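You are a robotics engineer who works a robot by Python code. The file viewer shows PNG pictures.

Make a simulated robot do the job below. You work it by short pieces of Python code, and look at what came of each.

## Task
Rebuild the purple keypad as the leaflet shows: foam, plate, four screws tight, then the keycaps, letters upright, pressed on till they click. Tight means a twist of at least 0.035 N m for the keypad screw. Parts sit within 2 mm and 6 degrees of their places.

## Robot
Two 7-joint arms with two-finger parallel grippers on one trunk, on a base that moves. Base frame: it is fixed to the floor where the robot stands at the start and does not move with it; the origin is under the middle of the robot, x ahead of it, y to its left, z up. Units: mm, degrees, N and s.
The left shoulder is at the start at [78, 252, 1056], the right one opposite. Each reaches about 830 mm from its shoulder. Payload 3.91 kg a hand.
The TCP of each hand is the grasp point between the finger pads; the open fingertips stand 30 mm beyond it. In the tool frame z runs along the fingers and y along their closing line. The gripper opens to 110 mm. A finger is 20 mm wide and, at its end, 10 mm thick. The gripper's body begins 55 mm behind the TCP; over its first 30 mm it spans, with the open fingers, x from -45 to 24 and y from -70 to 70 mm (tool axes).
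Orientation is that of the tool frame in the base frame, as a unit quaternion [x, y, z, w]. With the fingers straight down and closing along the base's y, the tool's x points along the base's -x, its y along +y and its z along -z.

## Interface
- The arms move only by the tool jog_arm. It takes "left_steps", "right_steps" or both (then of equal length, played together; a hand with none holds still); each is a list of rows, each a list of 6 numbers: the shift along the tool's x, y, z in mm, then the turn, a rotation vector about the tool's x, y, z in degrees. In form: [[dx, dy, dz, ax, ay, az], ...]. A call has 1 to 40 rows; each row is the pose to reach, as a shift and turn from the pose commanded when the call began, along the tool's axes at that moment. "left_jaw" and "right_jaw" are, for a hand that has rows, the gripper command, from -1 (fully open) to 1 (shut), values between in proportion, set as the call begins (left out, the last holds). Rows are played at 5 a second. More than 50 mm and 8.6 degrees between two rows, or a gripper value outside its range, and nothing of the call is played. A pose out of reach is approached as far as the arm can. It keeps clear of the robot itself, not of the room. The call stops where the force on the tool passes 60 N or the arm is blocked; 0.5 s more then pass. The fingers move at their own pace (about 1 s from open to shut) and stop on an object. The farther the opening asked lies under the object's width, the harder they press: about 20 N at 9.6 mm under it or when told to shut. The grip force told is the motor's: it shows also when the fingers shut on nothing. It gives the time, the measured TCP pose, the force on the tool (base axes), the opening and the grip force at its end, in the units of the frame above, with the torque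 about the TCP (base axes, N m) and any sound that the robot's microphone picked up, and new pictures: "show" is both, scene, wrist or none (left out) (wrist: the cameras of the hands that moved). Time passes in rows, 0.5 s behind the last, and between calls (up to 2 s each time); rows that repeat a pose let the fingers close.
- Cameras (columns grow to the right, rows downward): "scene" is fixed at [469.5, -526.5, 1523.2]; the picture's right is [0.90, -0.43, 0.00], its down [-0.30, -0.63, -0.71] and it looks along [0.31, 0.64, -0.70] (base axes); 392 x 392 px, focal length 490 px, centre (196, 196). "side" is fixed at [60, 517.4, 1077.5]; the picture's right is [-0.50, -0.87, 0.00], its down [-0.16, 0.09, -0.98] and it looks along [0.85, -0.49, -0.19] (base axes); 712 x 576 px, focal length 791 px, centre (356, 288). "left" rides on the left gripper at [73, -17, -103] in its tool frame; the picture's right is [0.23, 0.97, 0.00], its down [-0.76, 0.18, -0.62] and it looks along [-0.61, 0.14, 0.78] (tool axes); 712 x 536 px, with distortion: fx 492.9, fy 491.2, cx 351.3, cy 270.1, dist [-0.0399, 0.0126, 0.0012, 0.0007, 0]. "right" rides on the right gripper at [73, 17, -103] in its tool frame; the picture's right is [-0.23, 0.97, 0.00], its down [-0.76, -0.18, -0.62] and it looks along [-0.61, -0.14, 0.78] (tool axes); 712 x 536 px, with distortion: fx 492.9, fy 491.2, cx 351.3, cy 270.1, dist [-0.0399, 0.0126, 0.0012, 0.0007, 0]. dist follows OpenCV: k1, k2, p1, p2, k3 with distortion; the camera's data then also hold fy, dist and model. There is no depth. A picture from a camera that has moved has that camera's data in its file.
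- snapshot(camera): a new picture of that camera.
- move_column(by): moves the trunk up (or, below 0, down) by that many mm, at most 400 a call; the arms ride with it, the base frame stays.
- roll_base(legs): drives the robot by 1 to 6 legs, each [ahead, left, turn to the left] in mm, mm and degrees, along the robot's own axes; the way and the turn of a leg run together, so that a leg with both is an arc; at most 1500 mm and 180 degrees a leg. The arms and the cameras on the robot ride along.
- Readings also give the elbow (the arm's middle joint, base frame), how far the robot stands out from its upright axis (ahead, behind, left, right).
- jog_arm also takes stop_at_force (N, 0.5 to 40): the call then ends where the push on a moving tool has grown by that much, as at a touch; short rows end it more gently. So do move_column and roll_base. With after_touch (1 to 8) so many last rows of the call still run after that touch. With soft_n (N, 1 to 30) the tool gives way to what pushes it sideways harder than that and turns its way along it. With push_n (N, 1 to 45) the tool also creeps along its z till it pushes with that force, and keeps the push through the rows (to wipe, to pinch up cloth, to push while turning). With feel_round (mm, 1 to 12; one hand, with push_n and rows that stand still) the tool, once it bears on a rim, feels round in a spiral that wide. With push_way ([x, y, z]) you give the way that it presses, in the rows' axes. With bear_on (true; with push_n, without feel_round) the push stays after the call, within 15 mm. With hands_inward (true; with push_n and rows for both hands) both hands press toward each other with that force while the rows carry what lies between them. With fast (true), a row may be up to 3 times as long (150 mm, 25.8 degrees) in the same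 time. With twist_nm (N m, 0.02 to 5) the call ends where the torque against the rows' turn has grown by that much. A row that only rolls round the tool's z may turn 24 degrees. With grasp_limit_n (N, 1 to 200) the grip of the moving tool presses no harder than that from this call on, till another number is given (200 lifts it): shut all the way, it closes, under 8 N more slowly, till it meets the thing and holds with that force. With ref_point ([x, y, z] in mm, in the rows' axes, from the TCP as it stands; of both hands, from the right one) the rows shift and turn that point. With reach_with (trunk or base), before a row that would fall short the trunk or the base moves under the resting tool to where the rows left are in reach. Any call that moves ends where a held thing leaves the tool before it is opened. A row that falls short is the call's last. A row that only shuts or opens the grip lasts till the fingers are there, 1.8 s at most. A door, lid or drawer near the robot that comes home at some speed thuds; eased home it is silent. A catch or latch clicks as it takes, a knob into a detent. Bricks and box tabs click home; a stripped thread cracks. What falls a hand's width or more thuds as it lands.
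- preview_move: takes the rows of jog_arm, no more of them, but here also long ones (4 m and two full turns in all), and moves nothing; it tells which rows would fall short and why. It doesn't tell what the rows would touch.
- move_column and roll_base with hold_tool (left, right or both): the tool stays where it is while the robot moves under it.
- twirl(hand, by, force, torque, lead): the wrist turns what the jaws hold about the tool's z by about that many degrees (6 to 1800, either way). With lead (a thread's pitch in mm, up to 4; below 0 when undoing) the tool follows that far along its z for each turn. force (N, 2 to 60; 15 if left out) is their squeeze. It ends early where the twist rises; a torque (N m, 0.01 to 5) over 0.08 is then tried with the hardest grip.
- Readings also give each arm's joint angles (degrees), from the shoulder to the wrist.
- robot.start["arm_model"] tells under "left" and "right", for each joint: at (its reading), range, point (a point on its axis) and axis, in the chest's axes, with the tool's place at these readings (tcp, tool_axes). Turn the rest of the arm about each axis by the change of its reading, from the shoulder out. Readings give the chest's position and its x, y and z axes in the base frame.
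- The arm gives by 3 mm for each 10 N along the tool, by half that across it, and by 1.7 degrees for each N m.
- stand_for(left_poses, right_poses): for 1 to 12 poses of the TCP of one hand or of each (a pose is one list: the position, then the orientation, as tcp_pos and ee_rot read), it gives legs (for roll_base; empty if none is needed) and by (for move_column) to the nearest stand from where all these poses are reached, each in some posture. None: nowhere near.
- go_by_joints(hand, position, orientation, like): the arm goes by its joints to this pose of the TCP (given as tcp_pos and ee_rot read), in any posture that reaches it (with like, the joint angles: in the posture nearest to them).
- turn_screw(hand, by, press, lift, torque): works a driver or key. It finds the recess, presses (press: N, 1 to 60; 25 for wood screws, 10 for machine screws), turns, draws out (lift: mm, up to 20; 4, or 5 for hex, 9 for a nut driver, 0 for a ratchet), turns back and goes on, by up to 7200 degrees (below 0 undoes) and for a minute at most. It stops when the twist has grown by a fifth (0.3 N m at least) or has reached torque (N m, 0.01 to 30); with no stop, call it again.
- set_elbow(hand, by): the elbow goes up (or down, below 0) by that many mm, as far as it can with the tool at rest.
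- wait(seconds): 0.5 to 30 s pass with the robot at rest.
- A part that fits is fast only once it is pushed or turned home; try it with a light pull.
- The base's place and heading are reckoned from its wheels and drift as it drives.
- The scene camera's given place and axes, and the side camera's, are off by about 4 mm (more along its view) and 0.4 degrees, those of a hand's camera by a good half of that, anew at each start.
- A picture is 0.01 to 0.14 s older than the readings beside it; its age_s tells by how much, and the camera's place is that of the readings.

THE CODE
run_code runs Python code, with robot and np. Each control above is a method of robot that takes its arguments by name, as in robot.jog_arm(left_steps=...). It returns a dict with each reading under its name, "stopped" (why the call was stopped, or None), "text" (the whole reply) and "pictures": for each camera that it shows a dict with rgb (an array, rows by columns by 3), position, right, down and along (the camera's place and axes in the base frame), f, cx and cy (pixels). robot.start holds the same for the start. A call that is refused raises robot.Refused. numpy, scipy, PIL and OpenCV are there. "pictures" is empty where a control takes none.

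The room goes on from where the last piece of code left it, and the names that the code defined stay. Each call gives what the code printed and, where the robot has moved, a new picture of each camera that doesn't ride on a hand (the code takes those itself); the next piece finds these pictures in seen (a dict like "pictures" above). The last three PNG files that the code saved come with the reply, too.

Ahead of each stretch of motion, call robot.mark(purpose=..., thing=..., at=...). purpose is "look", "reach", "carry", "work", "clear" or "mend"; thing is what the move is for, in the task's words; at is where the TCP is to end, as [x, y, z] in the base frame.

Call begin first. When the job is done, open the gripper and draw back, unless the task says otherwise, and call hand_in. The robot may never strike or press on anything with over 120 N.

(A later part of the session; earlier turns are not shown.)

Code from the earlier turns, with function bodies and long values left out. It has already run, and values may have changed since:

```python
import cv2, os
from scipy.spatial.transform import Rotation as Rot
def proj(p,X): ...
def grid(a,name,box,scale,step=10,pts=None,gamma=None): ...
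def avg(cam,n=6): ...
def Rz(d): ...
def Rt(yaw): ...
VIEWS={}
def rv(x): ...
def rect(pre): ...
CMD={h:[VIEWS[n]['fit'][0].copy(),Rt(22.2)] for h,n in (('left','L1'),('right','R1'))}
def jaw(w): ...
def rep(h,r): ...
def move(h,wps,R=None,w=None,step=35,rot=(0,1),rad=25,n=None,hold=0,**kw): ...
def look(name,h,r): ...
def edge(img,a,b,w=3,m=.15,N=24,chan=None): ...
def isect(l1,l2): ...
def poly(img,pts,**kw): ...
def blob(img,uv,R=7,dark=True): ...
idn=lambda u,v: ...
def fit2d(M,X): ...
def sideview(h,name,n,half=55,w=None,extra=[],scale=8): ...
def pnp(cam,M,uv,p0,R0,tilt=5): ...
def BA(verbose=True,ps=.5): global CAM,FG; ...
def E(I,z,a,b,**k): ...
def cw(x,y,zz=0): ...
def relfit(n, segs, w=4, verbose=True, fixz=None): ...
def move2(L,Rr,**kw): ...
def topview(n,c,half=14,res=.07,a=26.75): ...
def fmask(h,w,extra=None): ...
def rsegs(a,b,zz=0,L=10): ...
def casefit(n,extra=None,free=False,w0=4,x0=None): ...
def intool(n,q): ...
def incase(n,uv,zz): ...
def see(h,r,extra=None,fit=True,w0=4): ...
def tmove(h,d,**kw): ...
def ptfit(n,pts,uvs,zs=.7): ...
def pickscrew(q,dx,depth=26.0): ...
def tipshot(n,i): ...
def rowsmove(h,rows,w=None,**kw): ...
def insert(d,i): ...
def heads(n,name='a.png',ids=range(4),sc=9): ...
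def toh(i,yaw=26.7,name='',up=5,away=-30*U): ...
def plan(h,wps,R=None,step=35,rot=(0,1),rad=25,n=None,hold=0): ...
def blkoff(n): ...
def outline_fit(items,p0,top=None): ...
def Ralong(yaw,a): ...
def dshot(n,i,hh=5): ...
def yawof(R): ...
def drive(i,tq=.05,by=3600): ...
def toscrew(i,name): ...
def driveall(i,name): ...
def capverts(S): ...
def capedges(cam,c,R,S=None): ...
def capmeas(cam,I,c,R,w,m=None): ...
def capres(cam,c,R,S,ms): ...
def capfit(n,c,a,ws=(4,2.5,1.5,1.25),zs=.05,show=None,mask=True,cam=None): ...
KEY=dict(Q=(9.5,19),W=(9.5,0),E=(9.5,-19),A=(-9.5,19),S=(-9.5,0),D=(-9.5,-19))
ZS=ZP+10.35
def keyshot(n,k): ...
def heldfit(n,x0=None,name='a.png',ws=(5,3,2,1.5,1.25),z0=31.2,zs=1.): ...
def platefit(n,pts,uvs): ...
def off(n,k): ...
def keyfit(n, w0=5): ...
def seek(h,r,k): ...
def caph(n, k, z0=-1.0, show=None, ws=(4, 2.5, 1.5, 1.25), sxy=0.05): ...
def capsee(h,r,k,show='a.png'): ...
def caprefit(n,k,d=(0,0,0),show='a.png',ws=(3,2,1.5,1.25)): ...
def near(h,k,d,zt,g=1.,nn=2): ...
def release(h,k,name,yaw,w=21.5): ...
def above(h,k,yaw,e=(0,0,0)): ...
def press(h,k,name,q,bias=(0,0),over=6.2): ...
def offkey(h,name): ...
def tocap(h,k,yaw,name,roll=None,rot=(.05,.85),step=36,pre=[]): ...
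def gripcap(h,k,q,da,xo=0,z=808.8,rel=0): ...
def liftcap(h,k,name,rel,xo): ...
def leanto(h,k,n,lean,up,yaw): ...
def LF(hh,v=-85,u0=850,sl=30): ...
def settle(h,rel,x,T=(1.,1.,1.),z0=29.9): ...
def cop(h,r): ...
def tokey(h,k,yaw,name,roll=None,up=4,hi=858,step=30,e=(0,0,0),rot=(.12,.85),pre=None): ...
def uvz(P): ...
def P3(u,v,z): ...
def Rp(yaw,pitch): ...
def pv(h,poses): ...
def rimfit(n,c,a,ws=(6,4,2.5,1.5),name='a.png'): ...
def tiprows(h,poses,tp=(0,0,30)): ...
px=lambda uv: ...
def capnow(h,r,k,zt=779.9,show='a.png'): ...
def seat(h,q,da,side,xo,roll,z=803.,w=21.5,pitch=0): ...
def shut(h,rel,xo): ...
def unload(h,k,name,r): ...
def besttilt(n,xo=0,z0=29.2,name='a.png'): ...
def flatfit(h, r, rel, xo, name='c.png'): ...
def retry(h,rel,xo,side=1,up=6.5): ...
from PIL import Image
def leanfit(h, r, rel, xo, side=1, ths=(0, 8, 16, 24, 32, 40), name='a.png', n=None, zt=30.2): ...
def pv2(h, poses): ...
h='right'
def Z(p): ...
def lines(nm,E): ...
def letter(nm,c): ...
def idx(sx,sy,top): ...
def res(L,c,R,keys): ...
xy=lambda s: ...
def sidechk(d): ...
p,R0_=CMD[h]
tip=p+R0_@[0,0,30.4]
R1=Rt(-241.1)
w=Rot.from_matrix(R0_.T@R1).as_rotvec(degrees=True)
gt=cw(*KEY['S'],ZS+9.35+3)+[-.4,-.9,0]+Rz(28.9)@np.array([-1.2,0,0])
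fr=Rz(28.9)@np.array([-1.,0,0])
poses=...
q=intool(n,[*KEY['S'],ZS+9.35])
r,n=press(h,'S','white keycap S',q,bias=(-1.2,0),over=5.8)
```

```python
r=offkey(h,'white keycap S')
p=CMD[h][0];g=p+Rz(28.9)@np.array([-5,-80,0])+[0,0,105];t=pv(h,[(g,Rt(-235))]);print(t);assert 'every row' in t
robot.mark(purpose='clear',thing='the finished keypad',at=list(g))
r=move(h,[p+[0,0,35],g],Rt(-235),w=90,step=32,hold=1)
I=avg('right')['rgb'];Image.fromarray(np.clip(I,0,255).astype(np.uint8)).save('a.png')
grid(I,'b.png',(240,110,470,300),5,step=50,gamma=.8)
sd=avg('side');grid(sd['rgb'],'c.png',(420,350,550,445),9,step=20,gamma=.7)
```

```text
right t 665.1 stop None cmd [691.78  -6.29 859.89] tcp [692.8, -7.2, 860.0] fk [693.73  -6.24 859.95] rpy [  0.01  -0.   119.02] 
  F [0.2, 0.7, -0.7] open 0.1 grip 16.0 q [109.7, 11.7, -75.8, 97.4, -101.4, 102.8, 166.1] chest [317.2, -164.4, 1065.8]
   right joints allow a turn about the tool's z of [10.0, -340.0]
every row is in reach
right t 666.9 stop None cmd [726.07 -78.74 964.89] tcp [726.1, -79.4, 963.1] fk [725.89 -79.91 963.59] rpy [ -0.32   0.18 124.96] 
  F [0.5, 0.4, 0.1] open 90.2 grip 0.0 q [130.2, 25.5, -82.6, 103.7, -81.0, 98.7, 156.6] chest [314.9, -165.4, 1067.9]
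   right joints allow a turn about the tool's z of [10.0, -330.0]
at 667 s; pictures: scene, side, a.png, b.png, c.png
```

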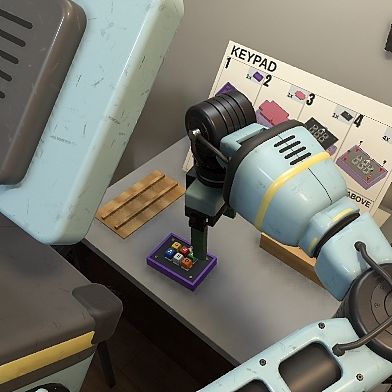

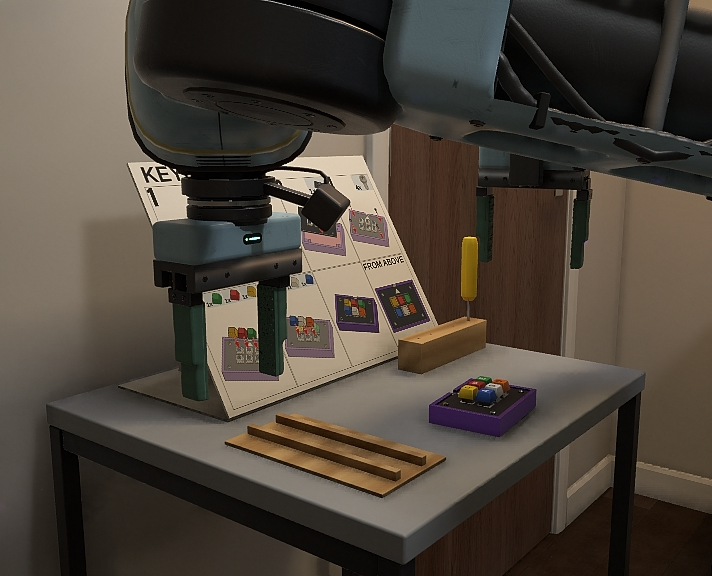

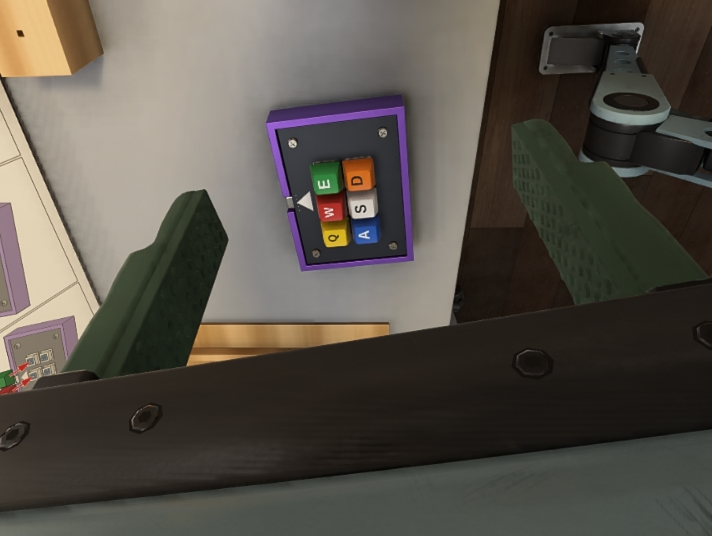

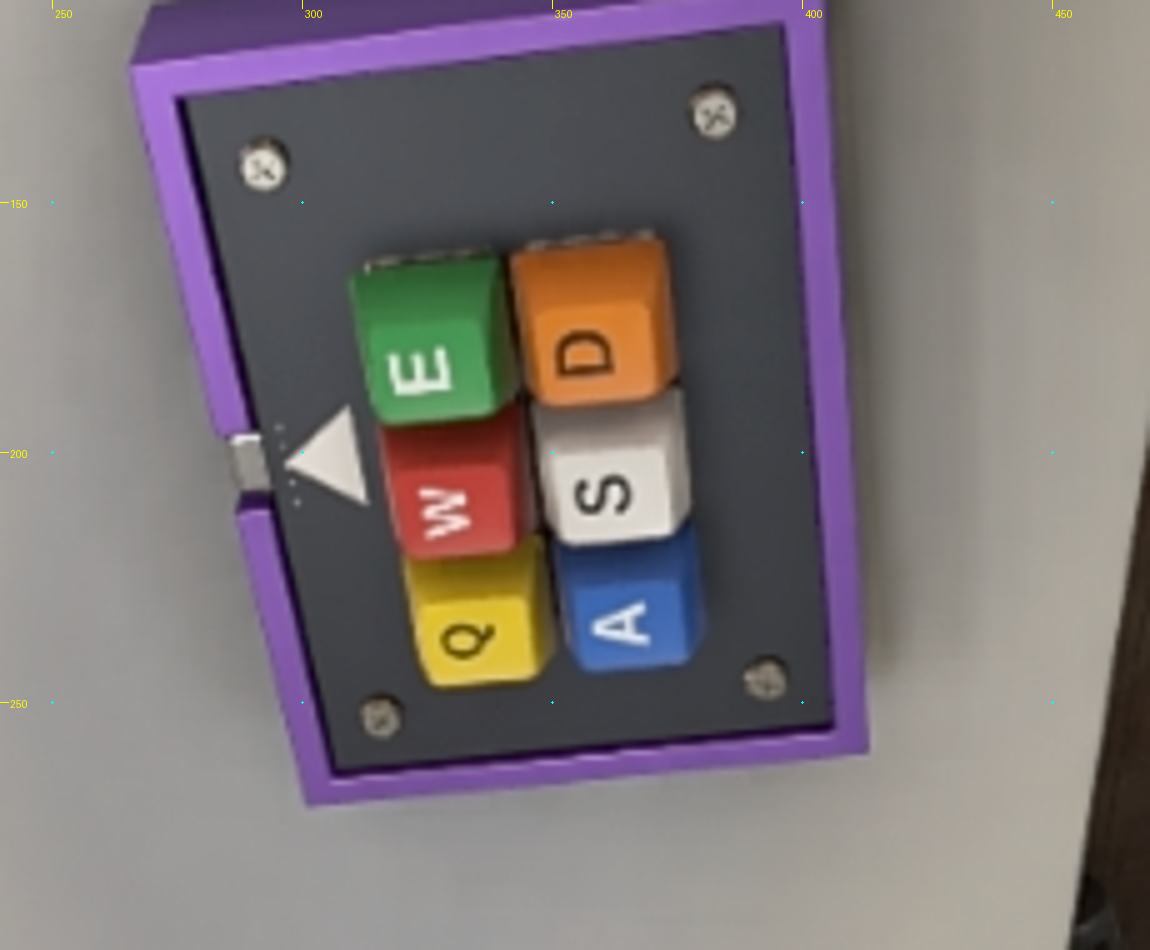

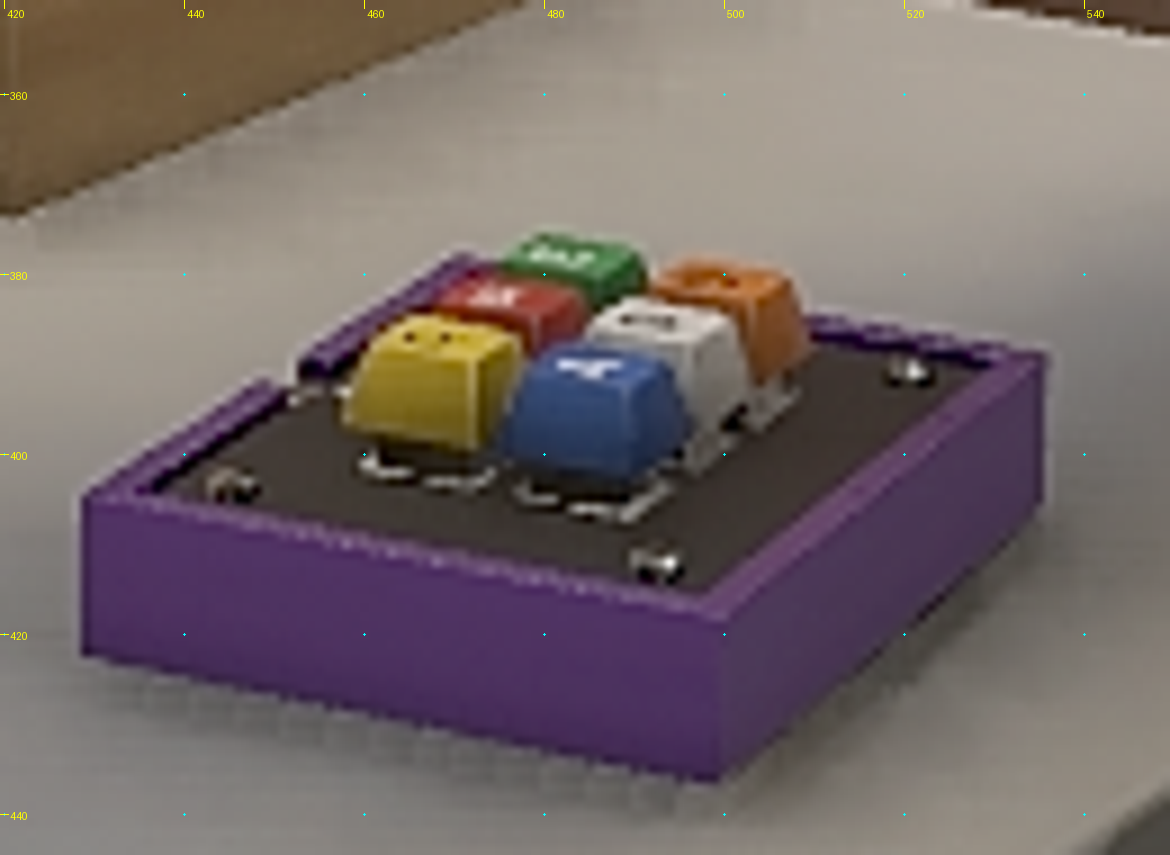

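```python
n=see(h,r,fit=False);keyfit(n)
for k in 'QWEASD':caph(n,k,z0=-3,ws=(2.5,1.5,1.25))
v=VIEWS[n];cc,aa=v['case'];xs,ys=np.meshgrid(np.linspace(30,-30,600),np.linspace(40,-40,800),indexing='ij')
Pw=cc+np.c_[xs.ravel(),ys.ravel(),np.full(xs.size,ZS+6.3)]@Rz(aa).T;uv_=proj(v['cam'],Pw).astype(np.float32).reshape(600,800,2)
T_=cv2.remap(np.clip(v['rgb'],0,255).astype(np.uint8),uv_[...,0],uv_[...,1],cv2.INTER_CUBIC)
for k in KEY:cv2.rectangle(T_,(int((40-KEY[k][1]-6.2)*10),int((30-KEY[k][0]-6.7)*10)),(int((40-KEY[k][1]+6.2)*10),int((30-KEY[k][0]+6.7)*10)),(0,255,255),1)
Image.fromarray(T_).save('a.png')
```

```text
R111 pose [725.95 -79.66 963.15] minus cmd [-0.12 -0.92 -1.74]
R111 keyfit [ 0.12 -1.28  0.63  0.56] n 51 rms 0.29
R111 Q lower edge over stem top -2.78 xy [-0.08  0.01] yaw -5.2 n 12 rms 0.43
R111 W lower edge over stem top -2.57 xy [-0.12  0.03] yaw -3.4 n 12 rms 0.6
R111 E lower edge over stem top -3.34 xy [-0.1   0.02] yaw -1.2 n 12 rms 0.36
R111 A lower edge over stem top -2.24 xy [-0.06  0.01] yaw -0.3 n 12 rms 0.59
R111 S lower edge over stem top -2.32 xy [-0.09  0.01] yaw -0.8 n 12 rms 0.5
R111 D lower edge over stem top -2.96 xy [-0.1   0.01] yaw -0.9 n 12 rms 0.25
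at 667 s; pictures: a.png
```

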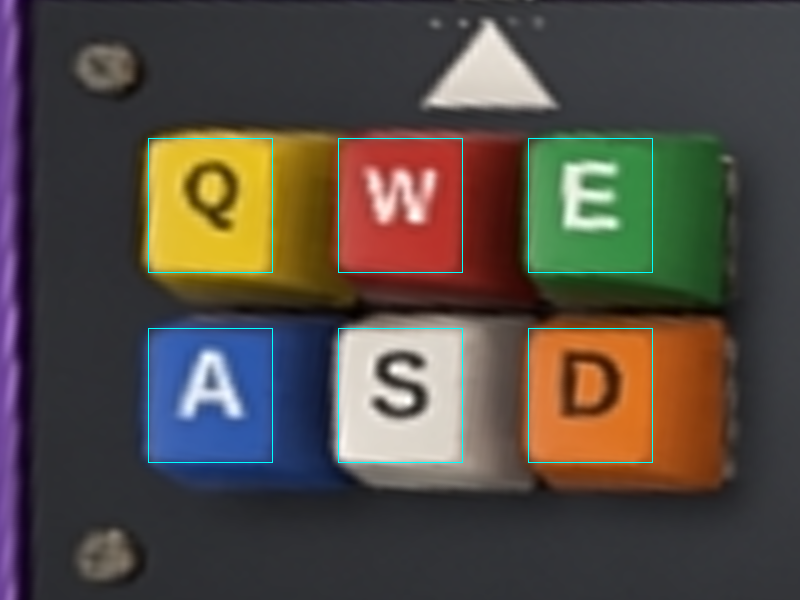

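Request:
hand_in()

```text
Handed in.
```

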